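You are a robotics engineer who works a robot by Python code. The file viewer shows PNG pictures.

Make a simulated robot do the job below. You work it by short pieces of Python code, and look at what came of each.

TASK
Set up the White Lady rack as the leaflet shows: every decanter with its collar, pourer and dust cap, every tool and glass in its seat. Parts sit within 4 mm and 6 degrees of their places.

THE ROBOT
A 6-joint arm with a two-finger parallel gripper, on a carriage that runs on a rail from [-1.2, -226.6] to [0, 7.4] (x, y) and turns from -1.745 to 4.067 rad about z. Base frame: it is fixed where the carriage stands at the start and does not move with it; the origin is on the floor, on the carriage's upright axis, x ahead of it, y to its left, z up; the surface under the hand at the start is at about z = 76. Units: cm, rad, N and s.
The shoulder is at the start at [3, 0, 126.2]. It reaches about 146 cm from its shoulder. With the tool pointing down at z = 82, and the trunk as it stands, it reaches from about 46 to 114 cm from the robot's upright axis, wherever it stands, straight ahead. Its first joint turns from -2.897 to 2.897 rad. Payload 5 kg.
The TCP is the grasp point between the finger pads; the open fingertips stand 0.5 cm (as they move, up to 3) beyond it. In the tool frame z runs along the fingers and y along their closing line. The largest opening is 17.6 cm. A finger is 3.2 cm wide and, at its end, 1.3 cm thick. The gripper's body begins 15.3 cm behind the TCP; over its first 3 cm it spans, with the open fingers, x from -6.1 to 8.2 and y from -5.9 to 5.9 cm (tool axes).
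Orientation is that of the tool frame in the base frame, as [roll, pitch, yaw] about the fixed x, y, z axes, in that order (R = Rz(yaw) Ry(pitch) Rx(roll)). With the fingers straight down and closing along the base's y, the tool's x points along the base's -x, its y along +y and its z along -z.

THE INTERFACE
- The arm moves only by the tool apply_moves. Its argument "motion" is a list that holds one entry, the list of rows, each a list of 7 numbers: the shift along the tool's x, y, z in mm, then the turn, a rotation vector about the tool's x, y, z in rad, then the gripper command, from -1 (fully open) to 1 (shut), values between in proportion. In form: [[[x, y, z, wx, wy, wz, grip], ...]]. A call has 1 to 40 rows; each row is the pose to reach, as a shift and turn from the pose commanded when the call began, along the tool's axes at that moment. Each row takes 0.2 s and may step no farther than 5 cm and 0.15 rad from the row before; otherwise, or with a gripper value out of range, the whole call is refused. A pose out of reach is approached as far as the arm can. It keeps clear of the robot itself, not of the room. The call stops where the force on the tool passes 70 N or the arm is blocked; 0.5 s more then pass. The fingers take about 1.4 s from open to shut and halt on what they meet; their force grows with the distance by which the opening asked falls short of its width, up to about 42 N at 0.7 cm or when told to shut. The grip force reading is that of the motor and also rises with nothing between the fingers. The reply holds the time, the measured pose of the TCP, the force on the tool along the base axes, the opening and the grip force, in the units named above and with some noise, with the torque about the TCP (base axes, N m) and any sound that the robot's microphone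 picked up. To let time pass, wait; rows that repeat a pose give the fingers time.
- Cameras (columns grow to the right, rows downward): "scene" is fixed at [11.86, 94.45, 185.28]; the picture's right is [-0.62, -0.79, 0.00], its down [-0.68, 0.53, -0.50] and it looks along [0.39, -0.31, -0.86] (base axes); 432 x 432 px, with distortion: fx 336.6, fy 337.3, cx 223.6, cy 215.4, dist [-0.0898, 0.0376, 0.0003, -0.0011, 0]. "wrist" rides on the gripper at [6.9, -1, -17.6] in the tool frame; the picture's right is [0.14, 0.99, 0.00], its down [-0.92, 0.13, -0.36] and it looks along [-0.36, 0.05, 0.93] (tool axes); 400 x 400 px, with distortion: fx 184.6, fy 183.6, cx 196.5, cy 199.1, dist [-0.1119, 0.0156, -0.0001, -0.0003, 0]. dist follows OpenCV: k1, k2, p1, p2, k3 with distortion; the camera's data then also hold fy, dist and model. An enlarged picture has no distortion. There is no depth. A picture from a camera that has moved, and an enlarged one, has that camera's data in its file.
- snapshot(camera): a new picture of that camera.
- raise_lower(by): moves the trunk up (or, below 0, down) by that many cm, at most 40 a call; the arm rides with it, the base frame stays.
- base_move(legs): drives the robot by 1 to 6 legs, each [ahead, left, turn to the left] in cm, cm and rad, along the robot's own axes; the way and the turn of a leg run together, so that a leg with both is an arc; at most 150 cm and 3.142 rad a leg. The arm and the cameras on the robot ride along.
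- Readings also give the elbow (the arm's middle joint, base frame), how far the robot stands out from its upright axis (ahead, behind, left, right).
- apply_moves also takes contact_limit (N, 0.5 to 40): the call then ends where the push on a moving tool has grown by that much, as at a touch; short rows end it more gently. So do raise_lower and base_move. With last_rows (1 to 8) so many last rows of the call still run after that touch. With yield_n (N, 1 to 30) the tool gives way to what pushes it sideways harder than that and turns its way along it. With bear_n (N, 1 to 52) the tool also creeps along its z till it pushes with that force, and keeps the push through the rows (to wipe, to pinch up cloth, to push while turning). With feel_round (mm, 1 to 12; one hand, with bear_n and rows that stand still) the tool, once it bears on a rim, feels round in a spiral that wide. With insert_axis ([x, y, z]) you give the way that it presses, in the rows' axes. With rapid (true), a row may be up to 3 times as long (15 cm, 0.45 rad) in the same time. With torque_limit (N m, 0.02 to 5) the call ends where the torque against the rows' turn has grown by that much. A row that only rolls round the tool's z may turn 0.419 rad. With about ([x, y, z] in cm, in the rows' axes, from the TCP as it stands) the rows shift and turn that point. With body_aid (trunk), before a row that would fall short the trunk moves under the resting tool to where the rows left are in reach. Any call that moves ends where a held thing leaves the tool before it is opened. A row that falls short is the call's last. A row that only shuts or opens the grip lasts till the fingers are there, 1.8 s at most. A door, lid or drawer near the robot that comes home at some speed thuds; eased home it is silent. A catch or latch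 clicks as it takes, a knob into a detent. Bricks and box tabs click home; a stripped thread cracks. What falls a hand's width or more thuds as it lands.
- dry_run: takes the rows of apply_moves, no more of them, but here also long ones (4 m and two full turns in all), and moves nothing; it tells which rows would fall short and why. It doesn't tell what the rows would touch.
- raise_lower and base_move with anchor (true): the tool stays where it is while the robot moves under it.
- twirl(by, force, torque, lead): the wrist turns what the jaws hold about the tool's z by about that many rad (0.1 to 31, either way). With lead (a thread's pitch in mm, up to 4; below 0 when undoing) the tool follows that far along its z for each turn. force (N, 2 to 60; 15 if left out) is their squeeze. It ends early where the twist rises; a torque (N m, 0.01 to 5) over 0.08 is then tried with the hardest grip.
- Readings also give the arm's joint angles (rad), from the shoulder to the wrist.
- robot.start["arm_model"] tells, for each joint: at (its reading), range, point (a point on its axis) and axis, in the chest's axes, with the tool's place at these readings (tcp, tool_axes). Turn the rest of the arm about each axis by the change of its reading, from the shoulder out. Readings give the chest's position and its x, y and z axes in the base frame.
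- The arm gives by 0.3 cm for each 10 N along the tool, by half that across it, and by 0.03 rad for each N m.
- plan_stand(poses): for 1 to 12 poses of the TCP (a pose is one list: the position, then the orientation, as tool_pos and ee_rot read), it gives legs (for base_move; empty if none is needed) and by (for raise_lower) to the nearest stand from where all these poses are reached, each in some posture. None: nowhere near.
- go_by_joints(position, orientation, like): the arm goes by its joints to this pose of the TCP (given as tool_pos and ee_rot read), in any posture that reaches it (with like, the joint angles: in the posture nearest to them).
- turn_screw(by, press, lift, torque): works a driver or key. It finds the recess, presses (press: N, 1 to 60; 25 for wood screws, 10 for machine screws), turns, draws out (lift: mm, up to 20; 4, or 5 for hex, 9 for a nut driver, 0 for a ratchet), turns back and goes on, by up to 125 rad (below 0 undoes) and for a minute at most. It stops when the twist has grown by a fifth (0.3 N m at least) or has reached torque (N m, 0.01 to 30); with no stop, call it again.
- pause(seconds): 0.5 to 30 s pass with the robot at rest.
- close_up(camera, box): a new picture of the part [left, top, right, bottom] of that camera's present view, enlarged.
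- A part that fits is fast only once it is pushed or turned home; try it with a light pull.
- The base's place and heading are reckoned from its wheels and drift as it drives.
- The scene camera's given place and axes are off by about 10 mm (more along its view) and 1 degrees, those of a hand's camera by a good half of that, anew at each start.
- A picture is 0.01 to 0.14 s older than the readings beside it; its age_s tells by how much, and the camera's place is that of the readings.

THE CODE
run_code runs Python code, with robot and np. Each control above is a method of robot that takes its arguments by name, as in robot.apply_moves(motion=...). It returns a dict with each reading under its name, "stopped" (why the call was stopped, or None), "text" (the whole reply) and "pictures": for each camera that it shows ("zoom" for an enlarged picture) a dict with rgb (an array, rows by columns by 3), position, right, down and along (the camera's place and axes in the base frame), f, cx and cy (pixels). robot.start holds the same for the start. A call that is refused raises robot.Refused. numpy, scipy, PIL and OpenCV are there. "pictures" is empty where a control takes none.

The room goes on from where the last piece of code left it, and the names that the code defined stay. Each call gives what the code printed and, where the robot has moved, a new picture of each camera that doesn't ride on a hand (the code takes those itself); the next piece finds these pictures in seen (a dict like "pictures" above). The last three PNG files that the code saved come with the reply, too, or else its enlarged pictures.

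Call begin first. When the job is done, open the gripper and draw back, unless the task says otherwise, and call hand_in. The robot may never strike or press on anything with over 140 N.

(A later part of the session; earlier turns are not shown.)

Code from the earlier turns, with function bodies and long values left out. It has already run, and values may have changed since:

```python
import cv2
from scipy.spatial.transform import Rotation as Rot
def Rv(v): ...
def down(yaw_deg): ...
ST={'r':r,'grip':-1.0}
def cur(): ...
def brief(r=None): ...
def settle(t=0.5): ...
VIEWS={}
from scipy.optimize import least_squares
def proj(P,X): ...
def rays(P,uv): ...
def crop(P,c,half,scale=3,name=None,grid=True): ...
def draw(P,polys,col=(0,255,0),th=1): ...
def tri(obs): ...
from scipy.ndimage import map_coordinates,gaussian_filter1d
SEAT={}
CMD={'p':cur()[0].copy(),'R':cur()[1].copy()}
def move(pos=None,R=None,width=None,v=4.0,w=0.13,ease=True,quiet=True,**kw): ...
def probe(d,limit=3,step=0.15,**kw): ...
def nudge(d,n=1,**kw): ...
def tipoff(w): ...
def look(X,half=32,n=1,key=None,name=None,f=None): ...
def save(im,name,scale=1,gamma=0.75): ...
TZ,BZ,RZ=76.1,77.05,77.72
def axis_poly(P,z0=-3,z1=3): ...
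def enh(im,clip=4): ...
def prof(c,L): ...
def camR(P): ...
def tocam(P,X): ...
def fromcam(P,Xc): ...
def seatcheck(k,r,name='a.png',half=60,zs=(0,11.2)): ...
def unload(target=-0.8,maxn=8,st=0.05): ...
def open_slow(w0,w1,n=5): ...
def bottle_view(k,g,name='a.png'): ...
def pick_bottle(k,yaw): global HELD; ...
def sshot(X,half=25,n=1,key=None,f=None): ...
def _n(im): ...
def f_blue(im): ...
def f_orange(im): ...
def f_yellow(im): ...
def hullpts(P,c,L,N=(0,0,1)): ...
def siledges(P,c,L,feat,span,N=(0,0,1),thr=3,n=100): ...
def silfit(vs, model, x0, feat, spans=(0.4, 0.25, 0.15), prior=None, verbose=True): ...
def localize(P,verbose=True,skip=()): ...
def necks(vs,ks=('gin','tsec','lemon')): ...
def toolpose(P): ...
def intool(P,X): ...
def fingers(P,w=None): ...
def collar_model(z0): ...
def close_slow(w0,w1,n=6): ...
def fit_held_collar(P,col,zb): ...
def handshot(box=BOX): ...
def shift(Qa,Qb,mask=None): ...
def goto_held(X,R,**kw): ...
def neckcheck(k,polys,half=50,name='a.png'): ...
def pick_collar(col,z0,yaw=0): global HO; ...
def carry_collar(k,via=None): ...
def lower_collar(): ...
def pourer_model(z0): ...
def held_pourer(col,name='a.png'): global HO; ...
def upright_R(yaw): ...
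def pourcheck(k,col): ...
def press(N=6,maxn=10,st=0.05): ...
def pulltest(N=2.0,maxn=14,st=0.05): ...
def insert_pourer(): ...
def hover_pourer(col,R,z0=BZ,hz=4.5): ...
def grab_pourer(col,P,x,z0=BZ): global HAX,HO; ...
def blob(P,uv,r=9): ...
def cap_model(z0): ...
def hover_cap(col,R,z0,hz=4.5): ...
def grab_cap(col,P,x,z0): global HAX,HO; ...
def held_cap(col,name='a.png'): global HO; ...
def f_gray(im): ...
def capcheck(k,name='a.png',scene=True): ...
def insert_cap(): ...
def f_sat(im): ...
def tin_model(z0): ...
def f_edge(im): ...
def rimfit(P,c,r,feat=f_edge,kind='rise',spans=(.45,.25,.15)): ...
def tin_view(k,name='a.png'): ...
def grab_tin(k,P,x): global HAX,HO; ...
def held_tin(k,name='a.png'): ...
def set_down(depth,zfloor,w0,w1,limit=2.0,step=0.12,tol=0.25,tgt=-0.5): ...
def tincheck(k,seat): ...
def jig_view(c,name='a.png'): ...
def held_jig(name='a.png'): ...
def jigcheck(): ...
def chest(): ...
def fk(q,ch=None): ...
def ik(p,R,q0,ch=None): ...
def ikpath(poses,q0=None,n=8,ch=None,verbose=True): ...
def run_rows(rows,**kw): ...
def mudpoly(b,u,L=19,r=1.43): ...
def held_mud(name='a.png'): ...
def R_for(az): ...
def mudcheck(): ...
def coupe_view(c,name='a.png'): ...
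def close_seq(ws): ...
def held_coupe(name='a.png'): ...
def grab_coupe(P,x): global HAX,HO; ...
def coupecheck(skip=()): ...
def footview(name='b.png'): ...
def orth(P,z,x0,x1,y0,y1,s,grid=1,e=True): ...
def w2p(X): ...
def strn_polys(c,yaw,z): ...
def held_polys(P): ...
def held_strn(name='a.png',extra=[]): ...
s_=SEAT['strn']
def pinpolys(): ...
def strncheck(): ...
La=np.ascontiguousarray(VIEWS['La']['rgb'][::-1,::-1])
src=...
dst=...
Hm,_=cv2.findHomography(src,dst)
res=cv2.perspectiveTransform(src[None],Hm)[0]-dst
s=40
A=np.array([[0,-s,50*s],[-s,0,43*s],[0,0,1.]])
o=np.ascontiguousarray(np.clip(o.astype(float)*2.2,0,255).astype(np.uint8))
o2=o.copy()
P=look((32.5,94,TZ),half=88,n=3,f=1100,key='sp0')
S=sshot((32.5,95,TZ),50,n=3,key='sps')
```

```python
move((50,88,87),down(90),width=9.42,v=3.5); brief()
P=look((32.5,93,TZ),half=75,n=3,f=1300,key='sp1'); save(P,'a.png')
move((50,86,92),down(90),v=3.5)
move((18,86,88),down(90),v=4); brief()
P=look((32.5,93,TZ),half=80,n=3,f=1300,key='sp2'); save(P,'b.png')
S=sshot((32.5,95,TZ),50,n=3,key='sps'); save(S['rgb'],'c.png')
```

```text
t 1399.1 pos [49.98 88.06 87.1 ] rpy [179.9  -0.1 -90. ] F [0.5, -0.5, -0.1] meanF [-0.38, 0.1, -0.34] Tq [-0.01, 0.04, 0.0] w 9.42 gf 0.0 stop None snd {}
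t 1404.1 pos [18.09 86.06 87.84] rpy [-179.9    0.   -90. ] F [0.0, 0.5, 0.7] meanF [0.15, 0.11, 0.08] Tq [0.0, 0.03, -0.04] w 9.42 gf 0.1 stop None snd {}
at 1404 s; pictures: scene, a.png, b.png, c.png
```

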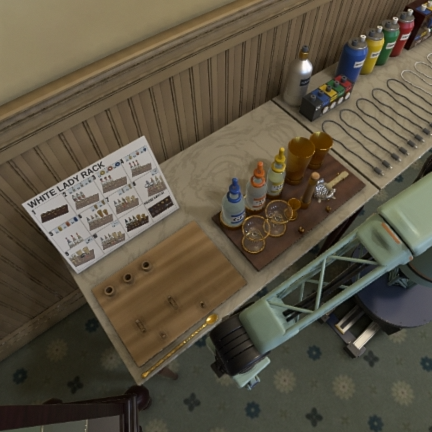

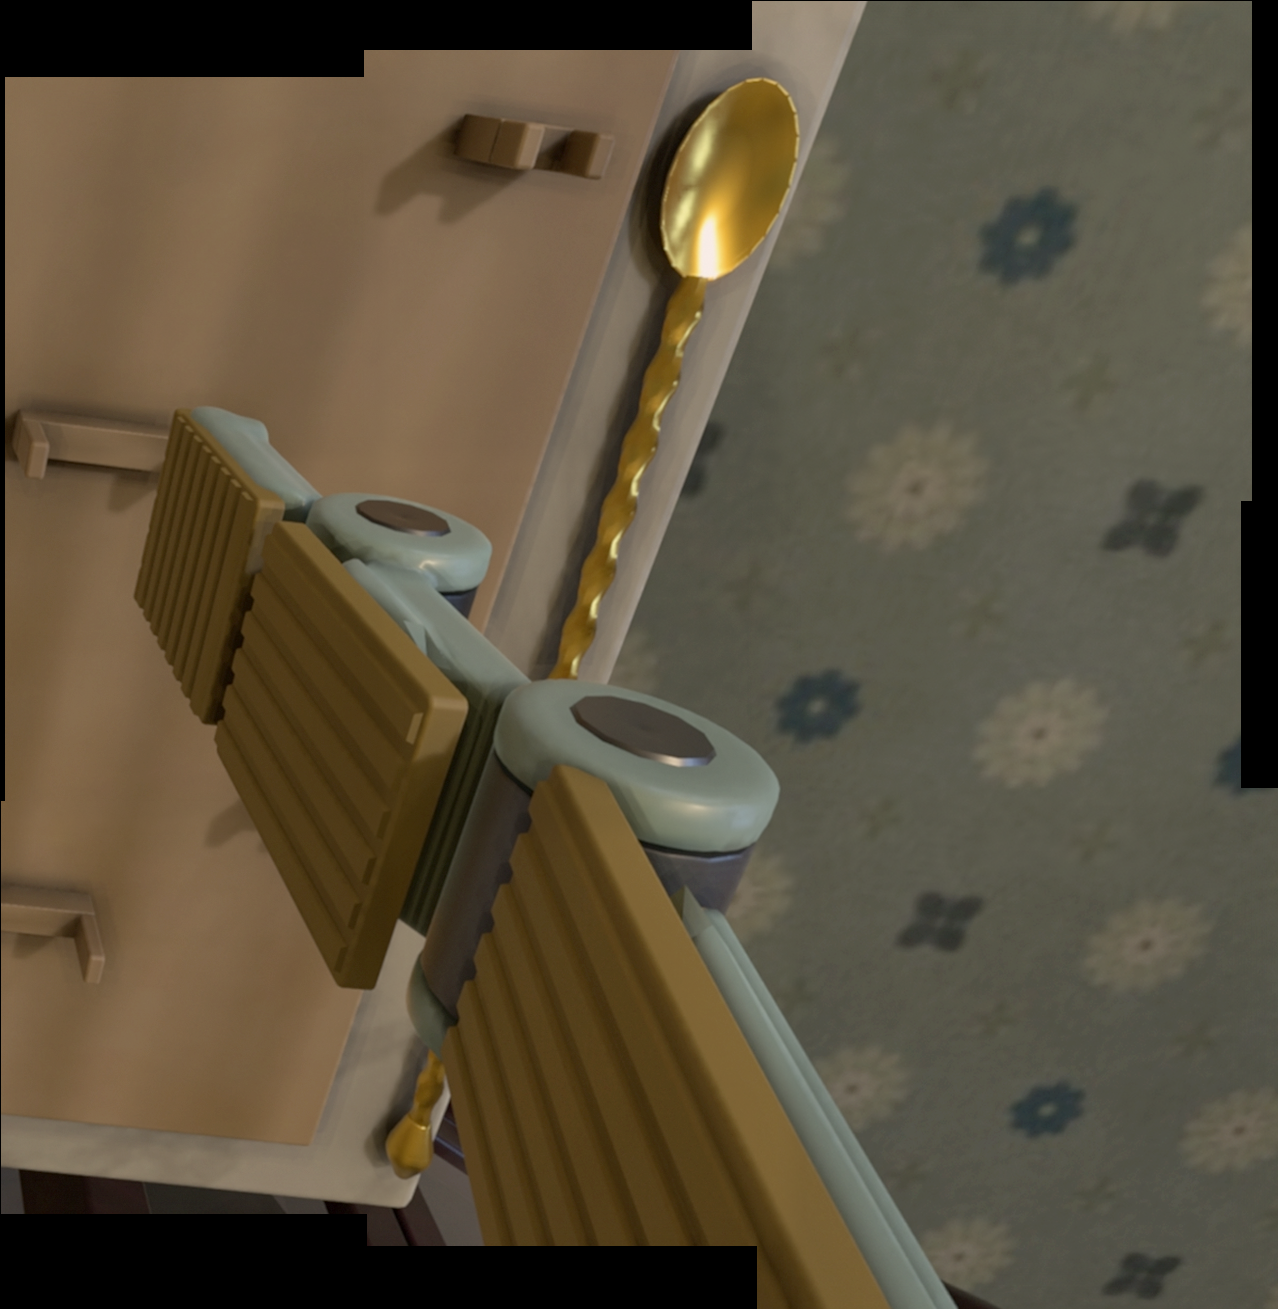

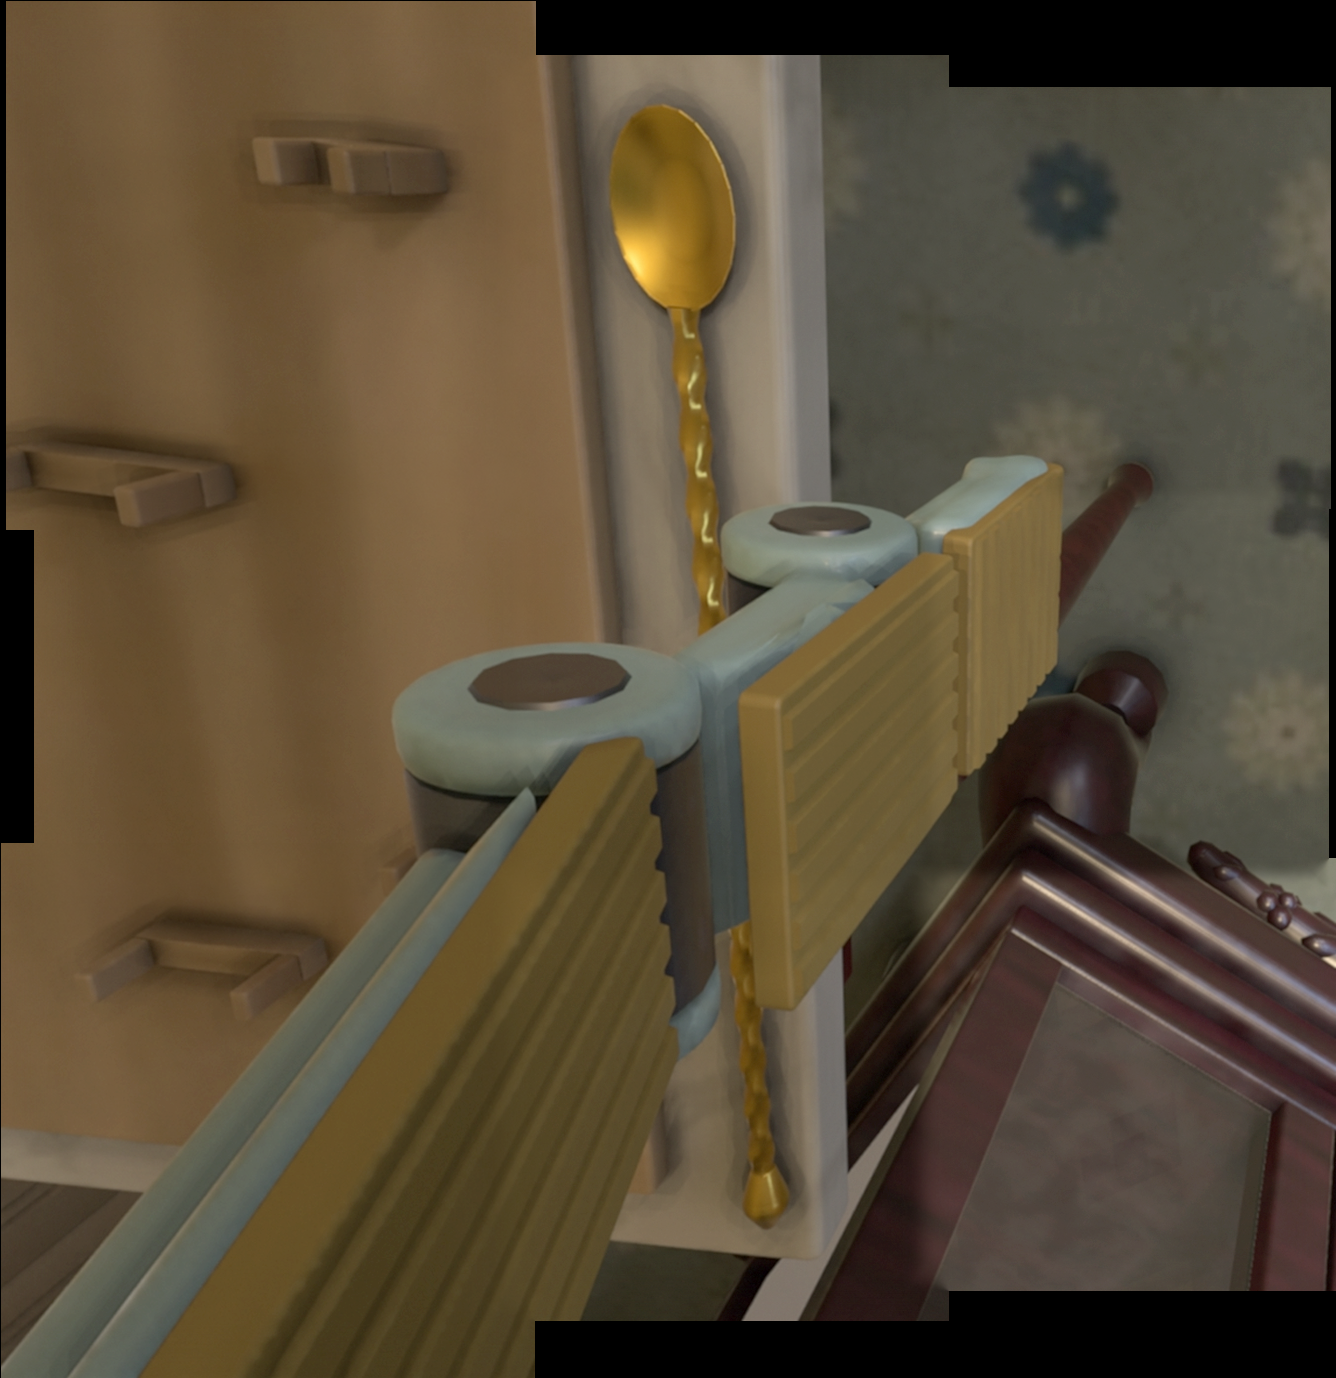

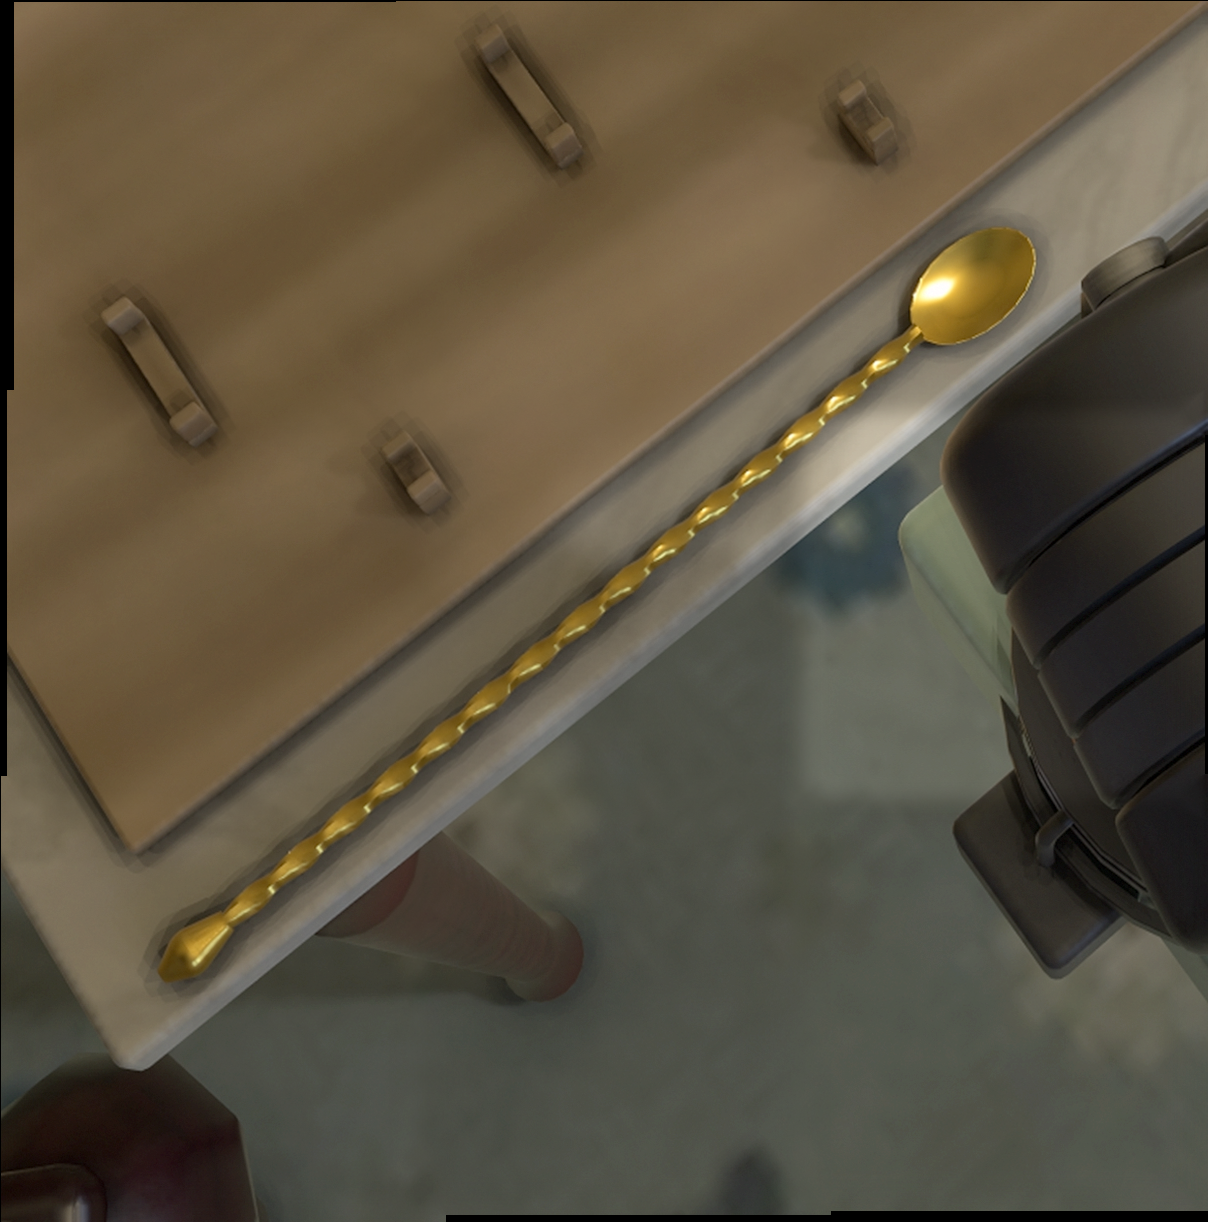

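```python
sp0,sp1,sp2,sps=[VIEWS[k] for k in('sp0','sp1','sp2','sps')]
for nm,a,b,c,d in [('knobw',(552,945),(410,1147),(766,1196),(187,958)),('neck',(614,324),(693,278),(684,310),(918,331)),('tip',(629,191),(768,79),(658,104),(1025,232))]:
    print(nm,tri([(sp0,a),(sp1,b),(sp2,c)]),tri([(sp0,a),(sp1,b),(sp2,c),(sps,d)]))
def ell(x,t):
    # x: centre(3), yaw,pitch,roll, a,b ; spoon axis = +y (towards the knob)
    W=Rot.from_euler('ZXY',x[3:6]).as_matrix()
    return x[:3]+np.outer(x[7]*np.sin(t),W[:,0])+np.outer(x[6]*np.cos(t),W[:,1]),W
def bowl_edges(P,x,span):
    t=np.radians(np.arange(22,339,4.)); X,W=ell(x,t); n=(X-x[:3]); n/=np.linalg.norm(n,axis=1)[:,None]
    I=cv2.GaussianBlur(P['rgb'].astype(np.float32),(0,0),1.0); G=(I[...,0]-I[...,2])/(I[...,0]+I[...,2]+10)
    ss=np.linspace(-span,span,41); out=[]
    for Xi,ni in zip(X,n):
        uv=proj(P,Xi+np.outer(ss,ni)); g=map_coordinates(G,[uv[:,1],uv[:,0]],order=1); dg=-np.gradient(gaussian_filter1d(g,1.5)); j=dg[3:-3].argmax()+3
        if g[max(j-8,0)]-g[min(j+8,40)]>0.12: out.append(uv[j])
    return np.array(out)
def fit_bowl(Ps,x,fix=(),spans=(.35,.2,.15),shift=False):
    x=np.array(x,float); free=[i for i in range(8) if i not in fix]
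    for sp in spans:
        E=[bowl_edges(P,x,sp) for P in Ps]
        def f(v):
            y=x.copy(); y[free]=v[:len(free)]; W=Rot.from_euler('ZXY',y[3:6]).as_matrix(); o=[]
            for i,(P,e) in enumerate(zip(Ps,E)):
                o0=P['position']+(np.r_[v[len(free)+2*i:len(free)+2*i+2],0] if shift else 0)
                d=rays(P,e); s=((y[:3]-o0)@W[:,2])/(d@W[:,2]); q=(o0+d*s[:,None]-y[:3])@W
                o+=list((np.hypot(q[:,0]/y[7],q[:,1]/y[6])-1)*1.5/0.02)
            return np.r_[o,v[len(free):]/0.05]
        r=least_squares(f,np.r_[x[free],np.zeros(2*len(Ps) if shift else 0)],loss='soft_l1'); x[free]=r.x[:len(free)]
    print('bowl',x[:3],'ypr',np.degrees(x[3:6]),x[6:],'n',[len(e) for e in E],'res',np.median(abs(r.fun))*.02,r.x[len(free):]); return x
BW=fit_bowl([sp0,sp1,sp2],[32.95,82.45,76.85,np.radians(2.2),0,0,2.0,1.25],shift=True)
save(np.hstack([cv2.resize(crop(draw(P,[ell(BW,np.linspace(0,6.283,50))[0]]),BW[:3],130)['rgb'],(450,450)) if False else cv2.resize(draw(P,[ell(BW,np.linspace(0,6.283,50))[0]])['rgb'][max(0,int(proj(P,BW[:3])[0][1])-130):int(proj(P,BW[:3])[0][1])+130,int(proj(P,BW[:3])[0][0])-130:int(proj(P,BW[:3])[0][0])+130],(450,450)) for P in (sp0,sp1,sp2)]),'a.png')
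```

```text
knobw (array([ 32.27, 108.27,  76.64]), [0.095, 0.025, 0.1]) (array([ 32.25, 108.39,  76.54]), [0.045, 0.075, 0.147, 0.09])
neck (array([32.86, 84.44, 76.57]), [0.044, 0.009, 0.038]) (array([32.87, 84.43, 76.6 ]), [0.063, 0.007, 0.024, 0.052])
tip (array([32.93, 80.48, 76.85]), [0.046, 0.012, 0.05]) (array([32.98, 80.48, 76.9 ]), [0.089, 0.017, 0.058, 0.12])
bowl [32.94 82.53 76.64] ypr [ 0.86 -0.3   1.48] [2.02 1.26] n [80, 64, 80] res 0.008220027695549498 [ 0.01 -0.03  0.01 -0.   -0.01  0.03]
at 1404 s; pictures: a.png
```

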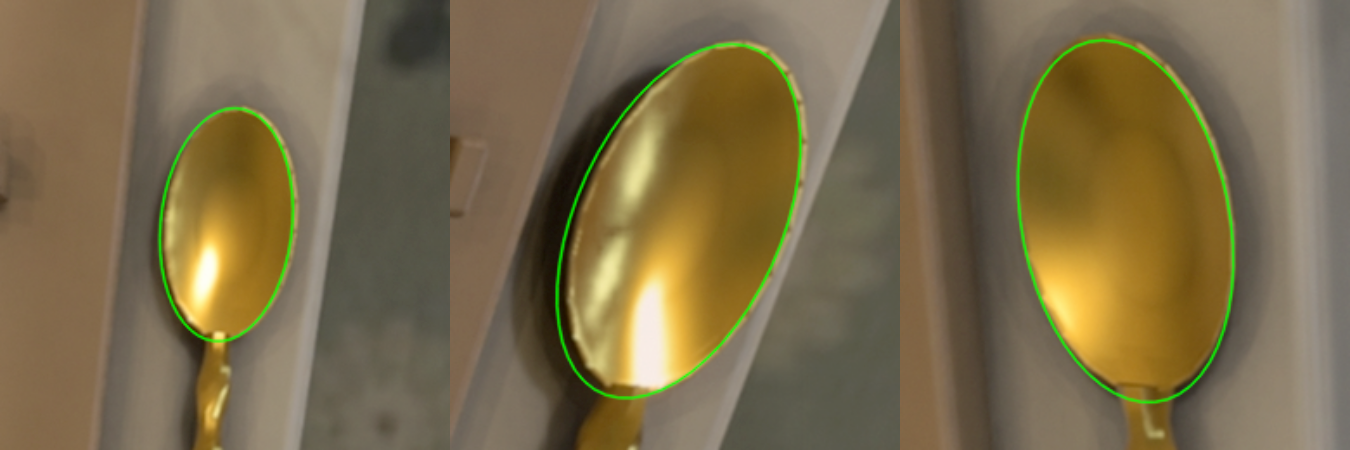

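```python
def RS(yaw): return Rv(np.array([0,0,np.radians(yaw)]))@Rv(np.array([0,np.radians(-4.),0]))@down(90)
R=RS(1.42); G=np.array([32.60,95.0,76.6]); HO=np.array([0,0,2.45])
move((22,88,92),down(90),v=3.5)
goto_held(G+[0,0,9],R,width=1.5,v=3.5)
goto_held(G+[0,0,2.0],R,v=1.5); brief()
def spoon_polys(c,W):
    # c: point on the shaft 12.53 from the bowl centre ; W: spoon axes
    t=np.linspace(0,2*np.pi,40); o=[np.c_[1.25*np.sin(t),2.0*np.cos(t)-12.53,np.full(40,.2)]]
    o.append(np.array([(.3,-10.5,0),(.3,12,0),(.55,13.27,0),(.15,14.3,0),(-.15,14.3,0),(-.55,13.27,0),(-.3,12,0),(-.3,-10.5,0)]))
    return [x@W.T+c for x in o]
W0_=Rv(np.array([0,0,np.radians(1.42)]))
P=look(G+[0,-2,0],half=150,n=4,f=700,key='sp3'); save(draw(P,spoon_polys(G,W0_)+fingers(P)),'a.png')
P=look(G+[0,-1,1],half=33,n=1,f=2000,key='h'); save(draw(P,spoon_polys(G,W0_)+fingers(P)),'b.png')
S=sshot(G+[0,-2,0],18,key='hs'); save(S['rgb'],'c.png',2)
```

```text
t 1410.2 pos [32.45 95.02 81.12] rpy [-176.1    0.   -88.8] F [0.2, 0.3, -1.2] meanF [-0.02, 0.26, -0.27] Tq [0.06, 0.0, -0.01] w 1.53 gf 0.1 stop None snd {}
at 1410 s; pictures: scene, a.png, b.png, c.png
```

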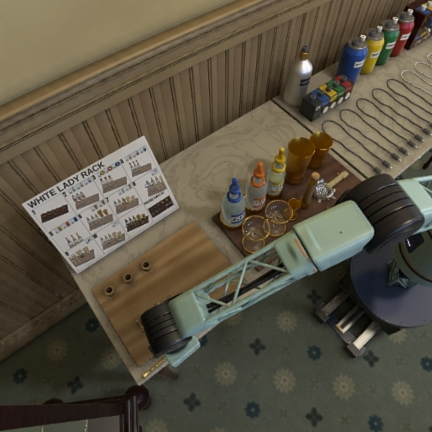

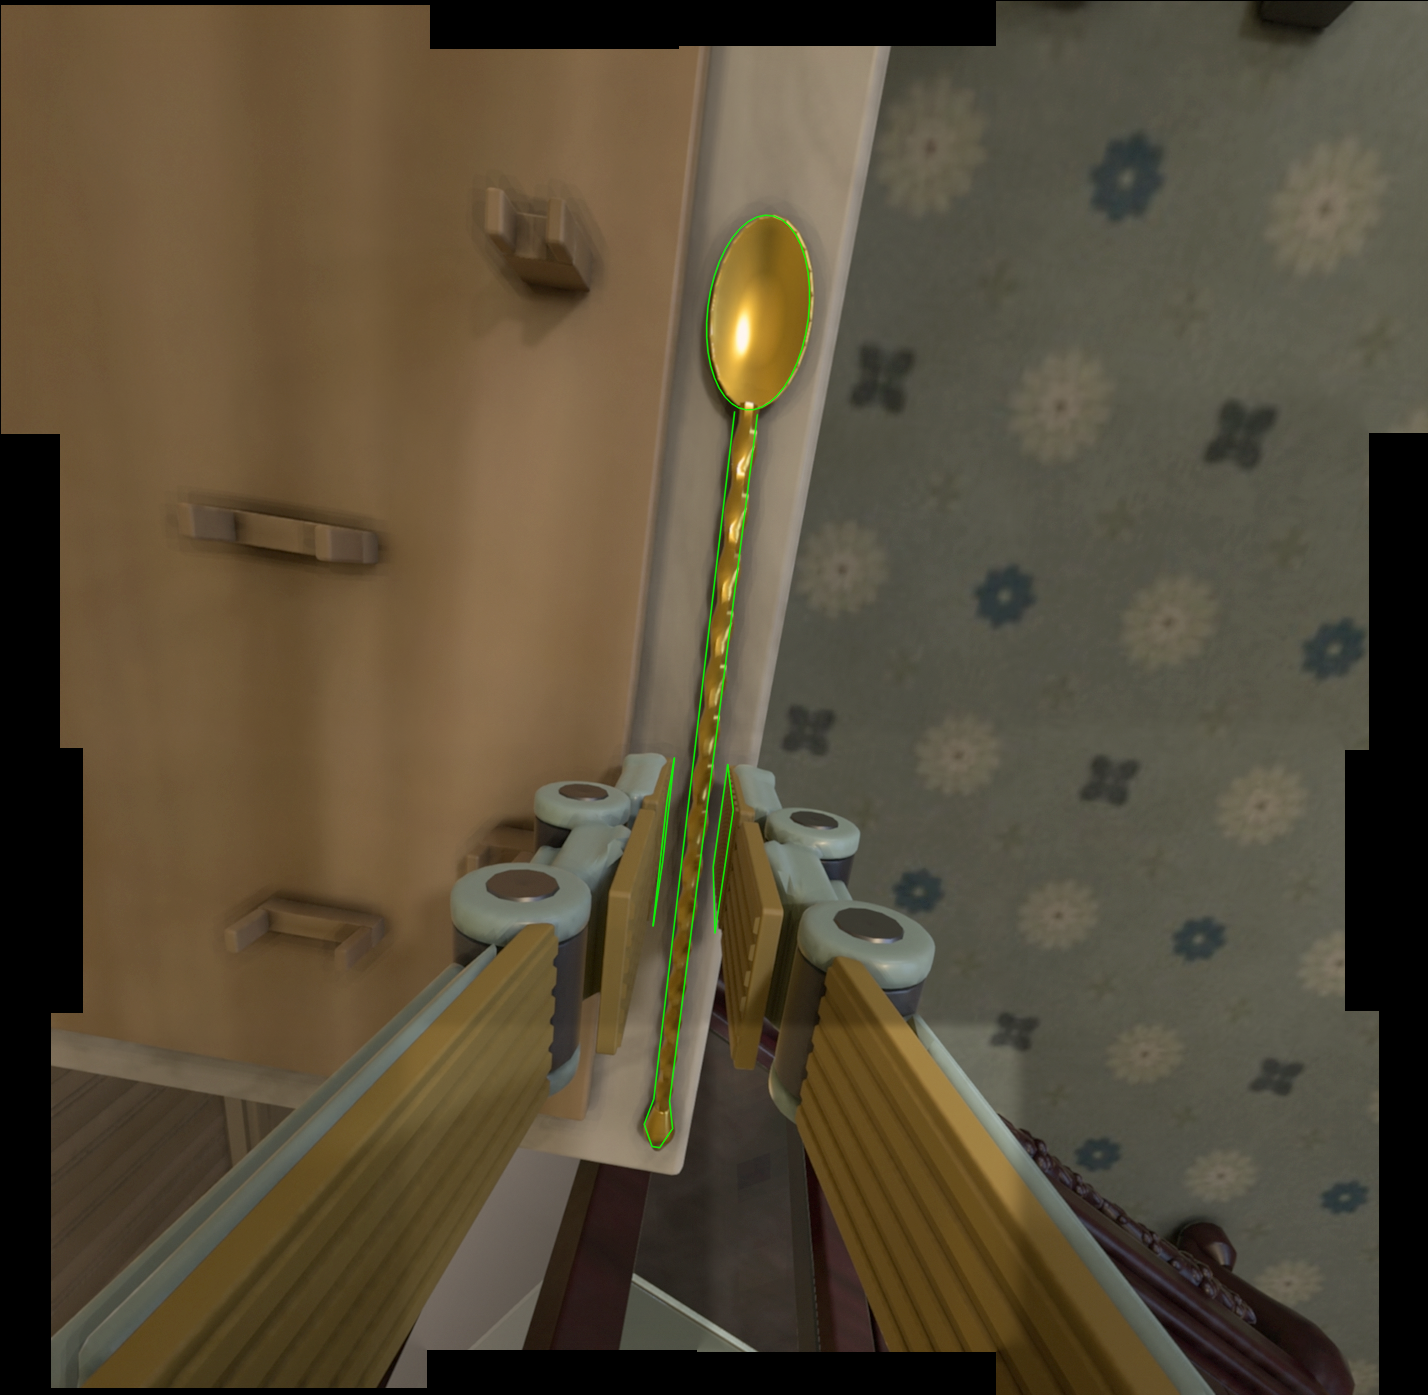

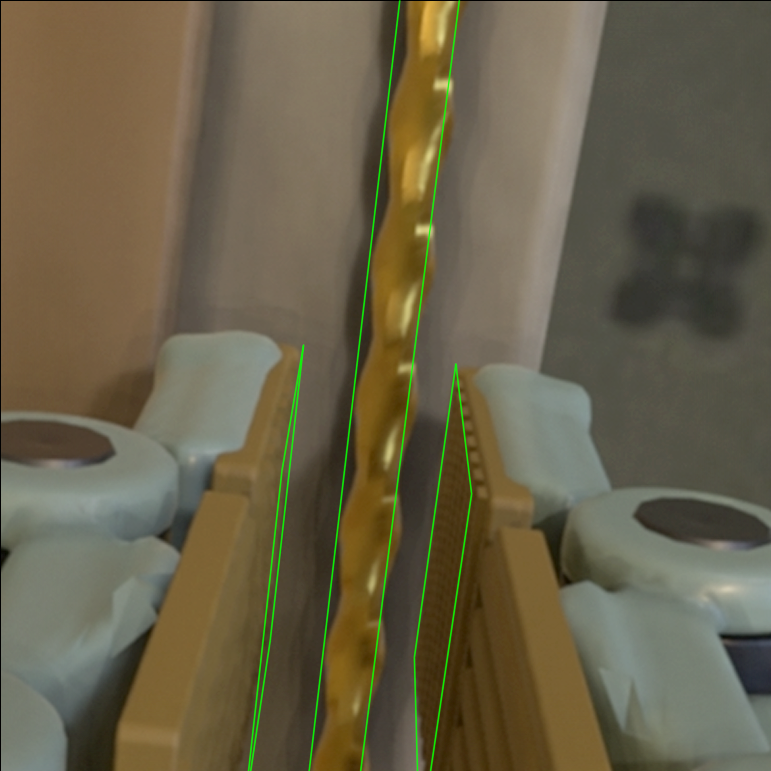

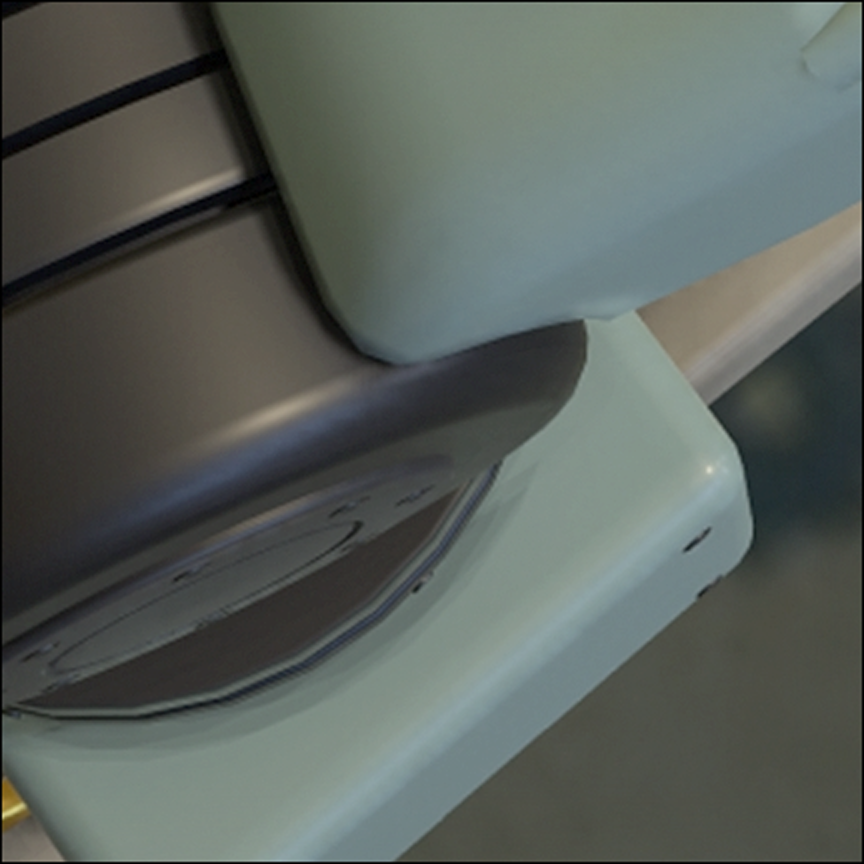

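```python
probe((-0.03,0,-2.5),2.0,0.1); print(ST['stop']); brief(); print('tips z',cur()[0][2]-tipoff(ST['r']['grip_width']))
P=look(G+[0,-1,1],half=33,n=1,f=2000,key='h'); save(draw(P,spoon_polys(G,W0_)+fingers(P)),'b.png')
```

```text
stopped in row 24: the force on the tool changed by as much as was asked; the commanded pose now lies on the row's line, as far along as the tool got
t 1416.0 pos [32.28 94.95 78.93] rpy [-176.1    0.   -88.8] F [0.1, 0.2, -0.6] meanF [-0.2, -0.27, 0.0] Tq [-0.01, 0.04, 0.02] w 1.53 gf 0.1 stop None snd {}
tips z 76.0678125
at 1416 s; pictures: scene, b.png
```

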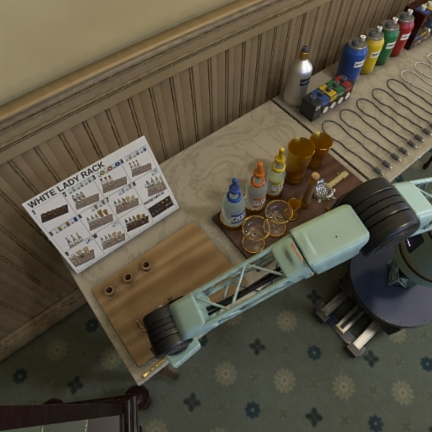

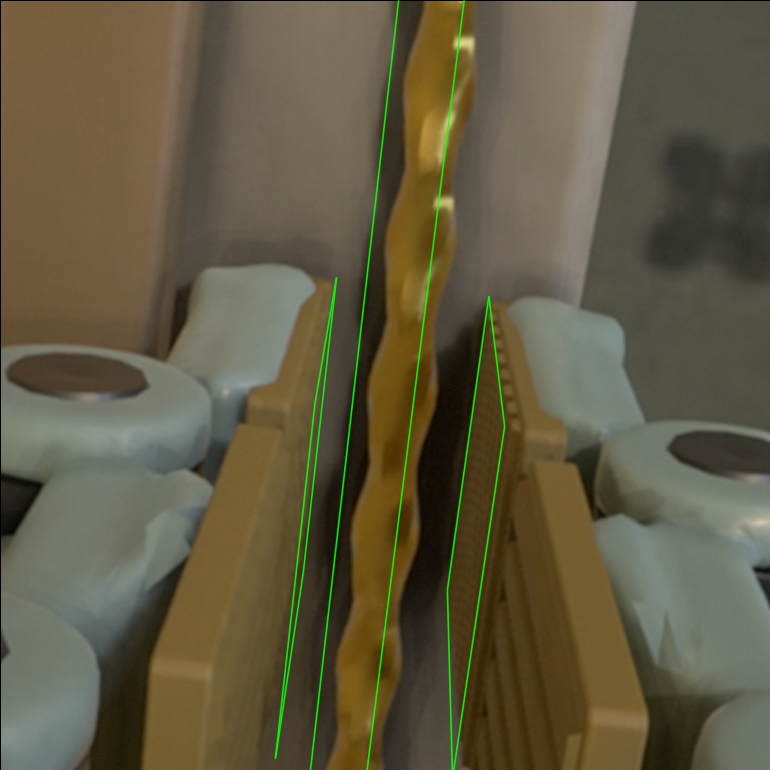

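```python
close_seq([1.15,0.8,0.45,0.0]); brief()
P=look(G+[0,-2,0],half=150,n=4,f=700,key='sp4'); save(draw(P,spoon_polys(G,W0_)),'a.png')
Pb=look(G+W0_@[0,-12.53,0.2],half=25,n=1,f=2400,key='spb0')
nudge((0.4,0,1.0),4); print(ST['stop']); brief(); settle(2); brief()
Pb1=look(G+W0_@[0,-12.53,0.2]+[.4,0,1],half=25,n=1,f=2400,key='spb1')
save(np.hstack([cv2.resize(Pb['rgb'],(600,600)),cv2.resize(Pb1['rgb'],(600,600))]),'b.png')
P=look(G+[0.4,-2,1],half=150,n=4,f=700,key='sp5'); save(P,'c.png')
```

```text
t 1418.9 pos [32.28 94.95 78.91] rpy [-176.1    0.   -88.8] F [0.5, 0.9, 0.7] meanF [-0.29, -0.47, 0.03] Tq [0.03, -0.02, 0.0] w 0.57 gf 39.0 stop None snd {}
None
t 1420.6 pos [32.68 94.99 79.96] rpy [-176.1    0.   -88.8] F [-0.7, 0.0, -0.3] meanF [-0.07, 0.22, -0.3] Tq [0.0, 0.01, 0.02] w 0.57 gf 39.2 stop None snd {}
t 1422.6 pos [32.68 94.98 79.96] rpy [-176.1    0.   -88.8] F [0.3, 0.1, -0.5] meanF [0.13, 0.08, -0.34] Tq [-0.01, -0.01, -0.01] w 0.57 gf 39.3 stop None snd {}
at 1423 s; pictures: scene, a.png, b.png, c.png
```

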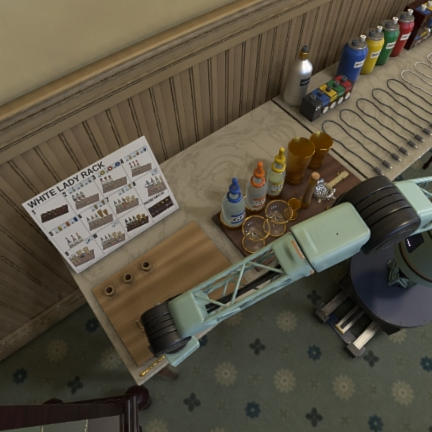

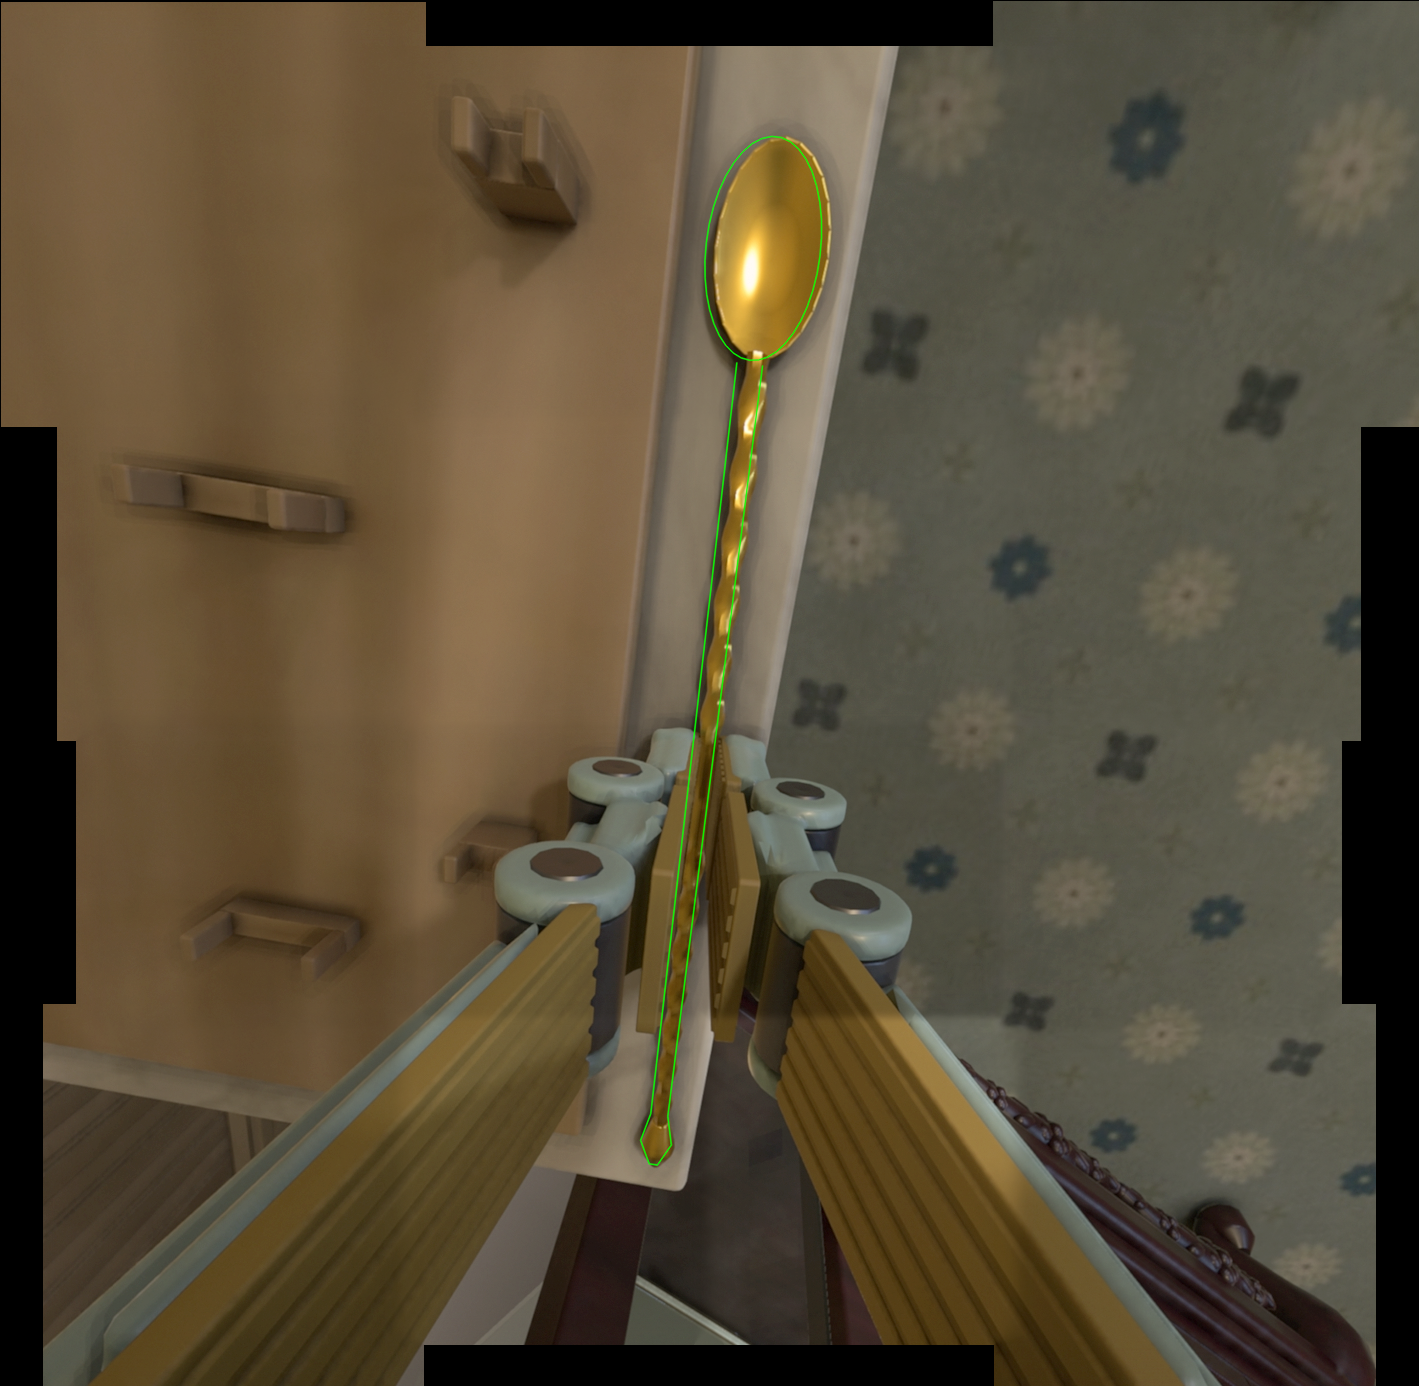

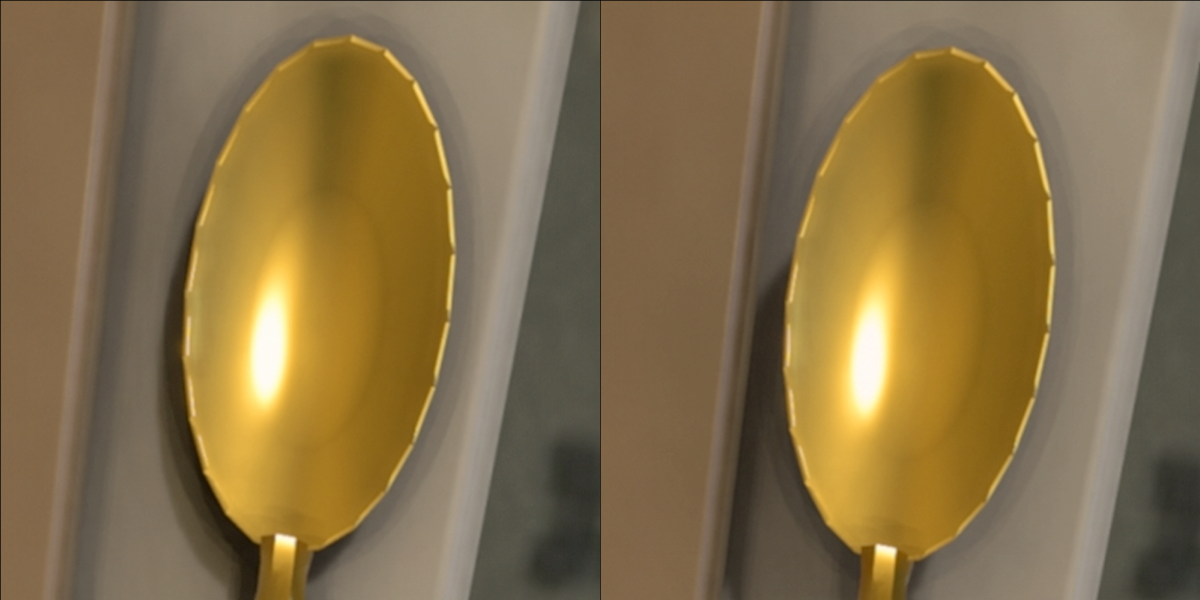

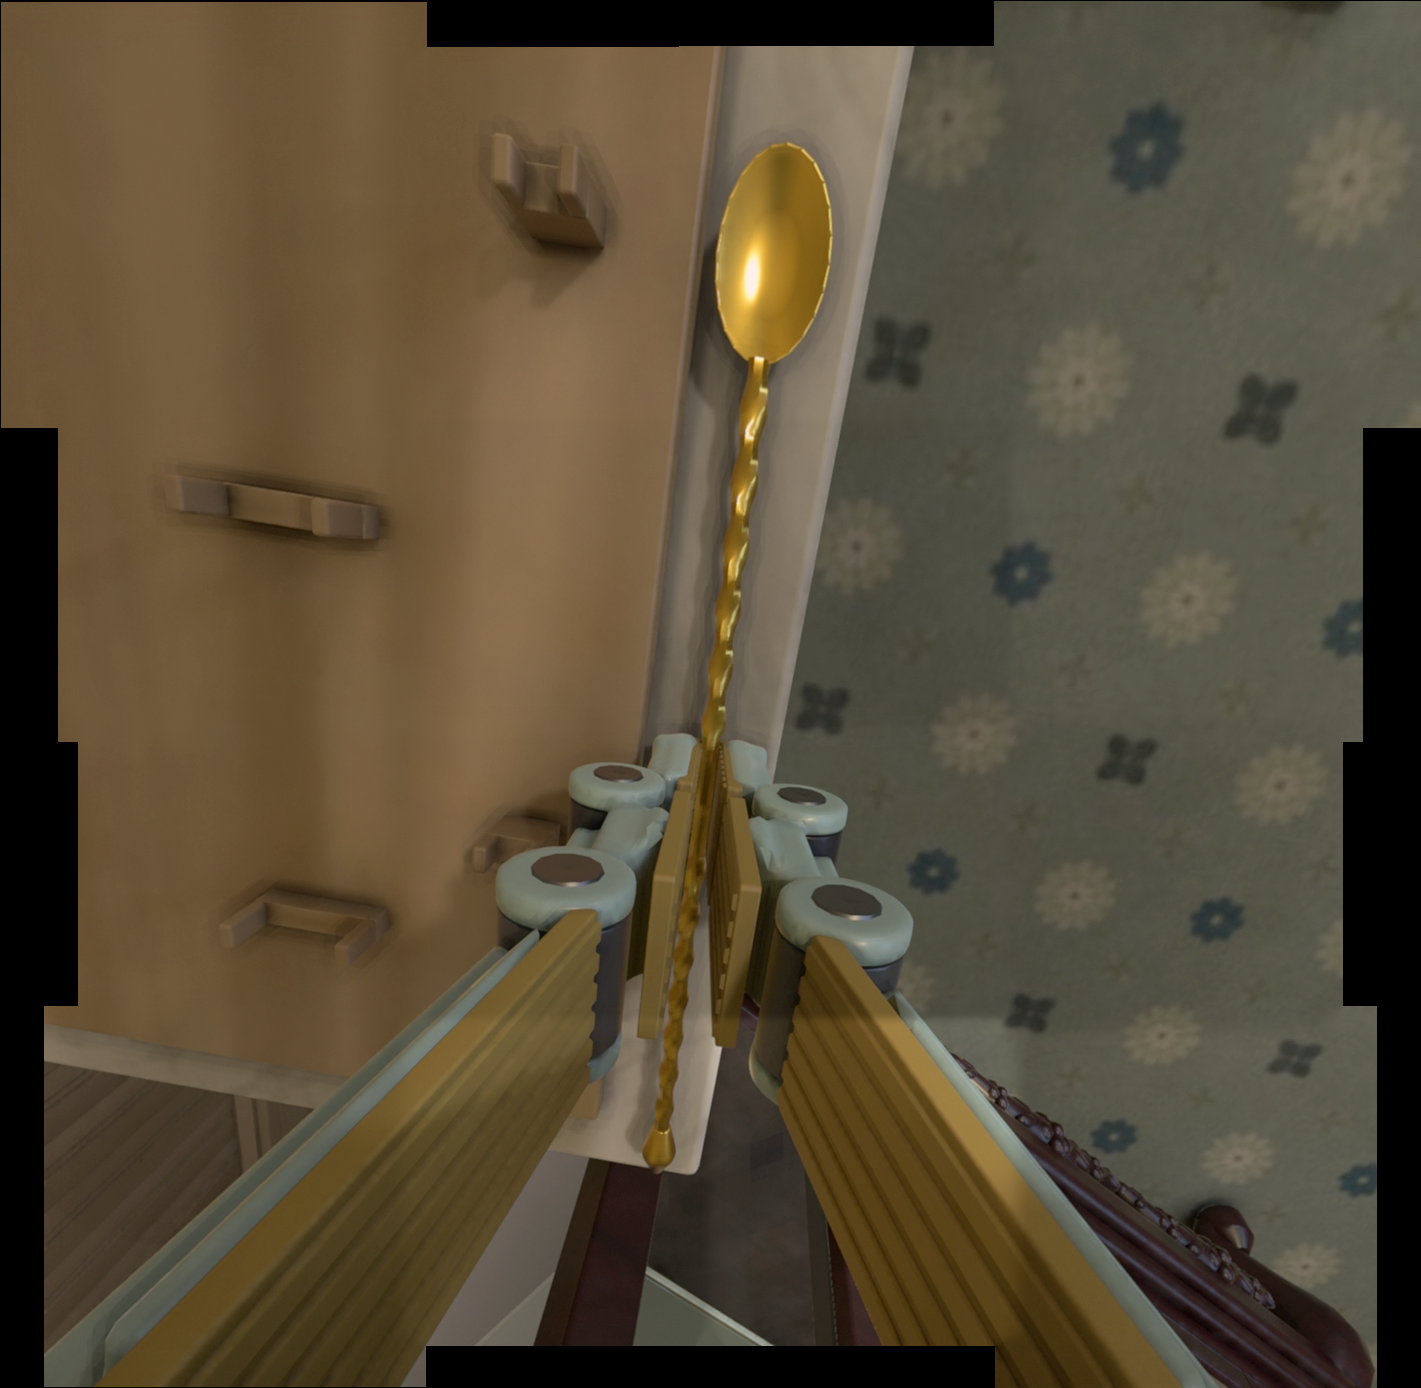

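```python
P0=VIEWS['sp4']; p,Rt=toolpose(P0)
HO=Rt.T@(np.array([32.47,95.0,76.6])-p); HR=Rt.T@Rv(np.array([0,0,np.radians(1.2)])); print(HO,HR)
R=Rv(np.array([0,0,np.radians(-0.33)]))@HR.T
ikpath([(np.array(X)-R@HO,R) for X in [(35,93,81.5),(35,60,81.5),(35,33.3,81.5),(36.93,33.3,81.5),(36.93,33.3,79.4)]])
goto_held((34.2,94.5,78.4),R,v=0.7); brief()
goto_held((35,92,81.5),R,v=1.0); brief()
goto_held((35,72,81.5),R,v=1.8); brief()
def held_spoon(name='a.png',extra=[]):
    tp,tR=cur(); P=look(tp+tR@(HO+HR@[0,-2,0]),half=150,n=4,f=700,key='h'); p,Rt=toolpose(P); W=Rt@HR; c=p+Rt@HO
    print('spoon',c,'ypr',Rot.from_matrix(W).as_euler('ZXY',degrees=True)); save(draw(draw(P,spoon_polys(c,W)),extra,(255,0,0)),name); return P
P=held_spoon()
```

```text
[-0.01 -0.03  2.33] [[ 0.   -1.   -0.  ]
 [-1.   -0.   -0.07]
 [ 0.07  0.   -1.  ]]
[34.81 92.99 83.82] q [-0.57  1.06  0.93 -0.07  1.13 -0.26] margin 0.86 err 0.00 jump 0.01 elbow [ 19.  50. 132.] wrist [ 33.  93. 117.]
[34.81 59.99 83.82] q [-0.44  0.64  1.9  -0.12  0.57 -0.33] margin 0.66 err 0.00 jump 0.17 elbow [ 20.  33. 153.] wrist [ 33.  60. 117.]
[34.81 33.29 83.82] q [-0.21  0.45  2.41 -0.22  0.25 -0.44] margin 0.16 err 0.00 jump 0.07 elbow [ 22.  19. 161.] wrist [ 33.  33. 117.]
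[36.74 33.29 83.82] q [-0.18  0.45  2.38 -0.2   0.26 -0.48] margin 0.16 err 0.00 jump 0.01 elbow [ 23.  19. 161.] wrist [ 34.  33. 117.]
[36.74 33.29 81.72] q [-0.18  0.49  2.4  -0.25  0.22 -0.44] margin 0.17 err 0.00 jump 0.01 elbow [ 24.  21. 159.] wrist [ 34.  33. 115.]
t 1424.1 pos [34.02 94.42 80.74] rpy [-176.     0.1  -90.2] F [0.5, 0.2, -0.6] meanF [-0.07, -0.04, -0.42] Tq [0.03, 0.03, -0.01] w 0.57 gf 39.2 stop None snd {}
t 1426.5 pos [34.71 91.99 83.97] rpy [-176.     0.1  -90.2] F [0.6, 0.0, 0.4] meanF [-0.36, 0.06, -0.21] Tq [0.0, -0.01, 0.04] w 0.57 gf 39.8 stop None snd {}
STOPPED: stopped in row 9: the held thing left the tool; the commanded pose is now the measured one
t 1429.1 pos [34.71 84.44 83.75] rpy [-175.7    0.6  -90.1] F [0.6, -1.0, 0.5] meanF [-0.37, -0.19, -0.03] Tq [-0.02, -0.03, -0.02] w 0.03 gf 31.3 stop None snd {}
Traceback (most recent call last):
  File "code154", line 7, in <module>
    goto_held((35,72,81.5),R,v=1.8); brief()
    ~~~~~~~~~^^^^^^^^^^^^^^^^^^^^^^
  File "code50", line 3, in goto_held
    def goto_held(X,R,**kw): return move(np.array(X)-R@HO,R,**kw)
                                    ~~~~^^^^^^^^^^^^^^^^^^^^^^^^^
  File "code23", line 39, in move
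    if 'contact_limit' not in kw: brief(); raise RuntimeError('stopped: '+r['stopped'])
                                           ^^^^^^^^^^^^^^^^^^^^^^^^^^^^^^^^^^^^^^^^^^^^
RuntimeError: stopped: stopped in row 9: the held thing left the tool; the commanded pose is now the measured one
at 1429 s; pictures: scene
```

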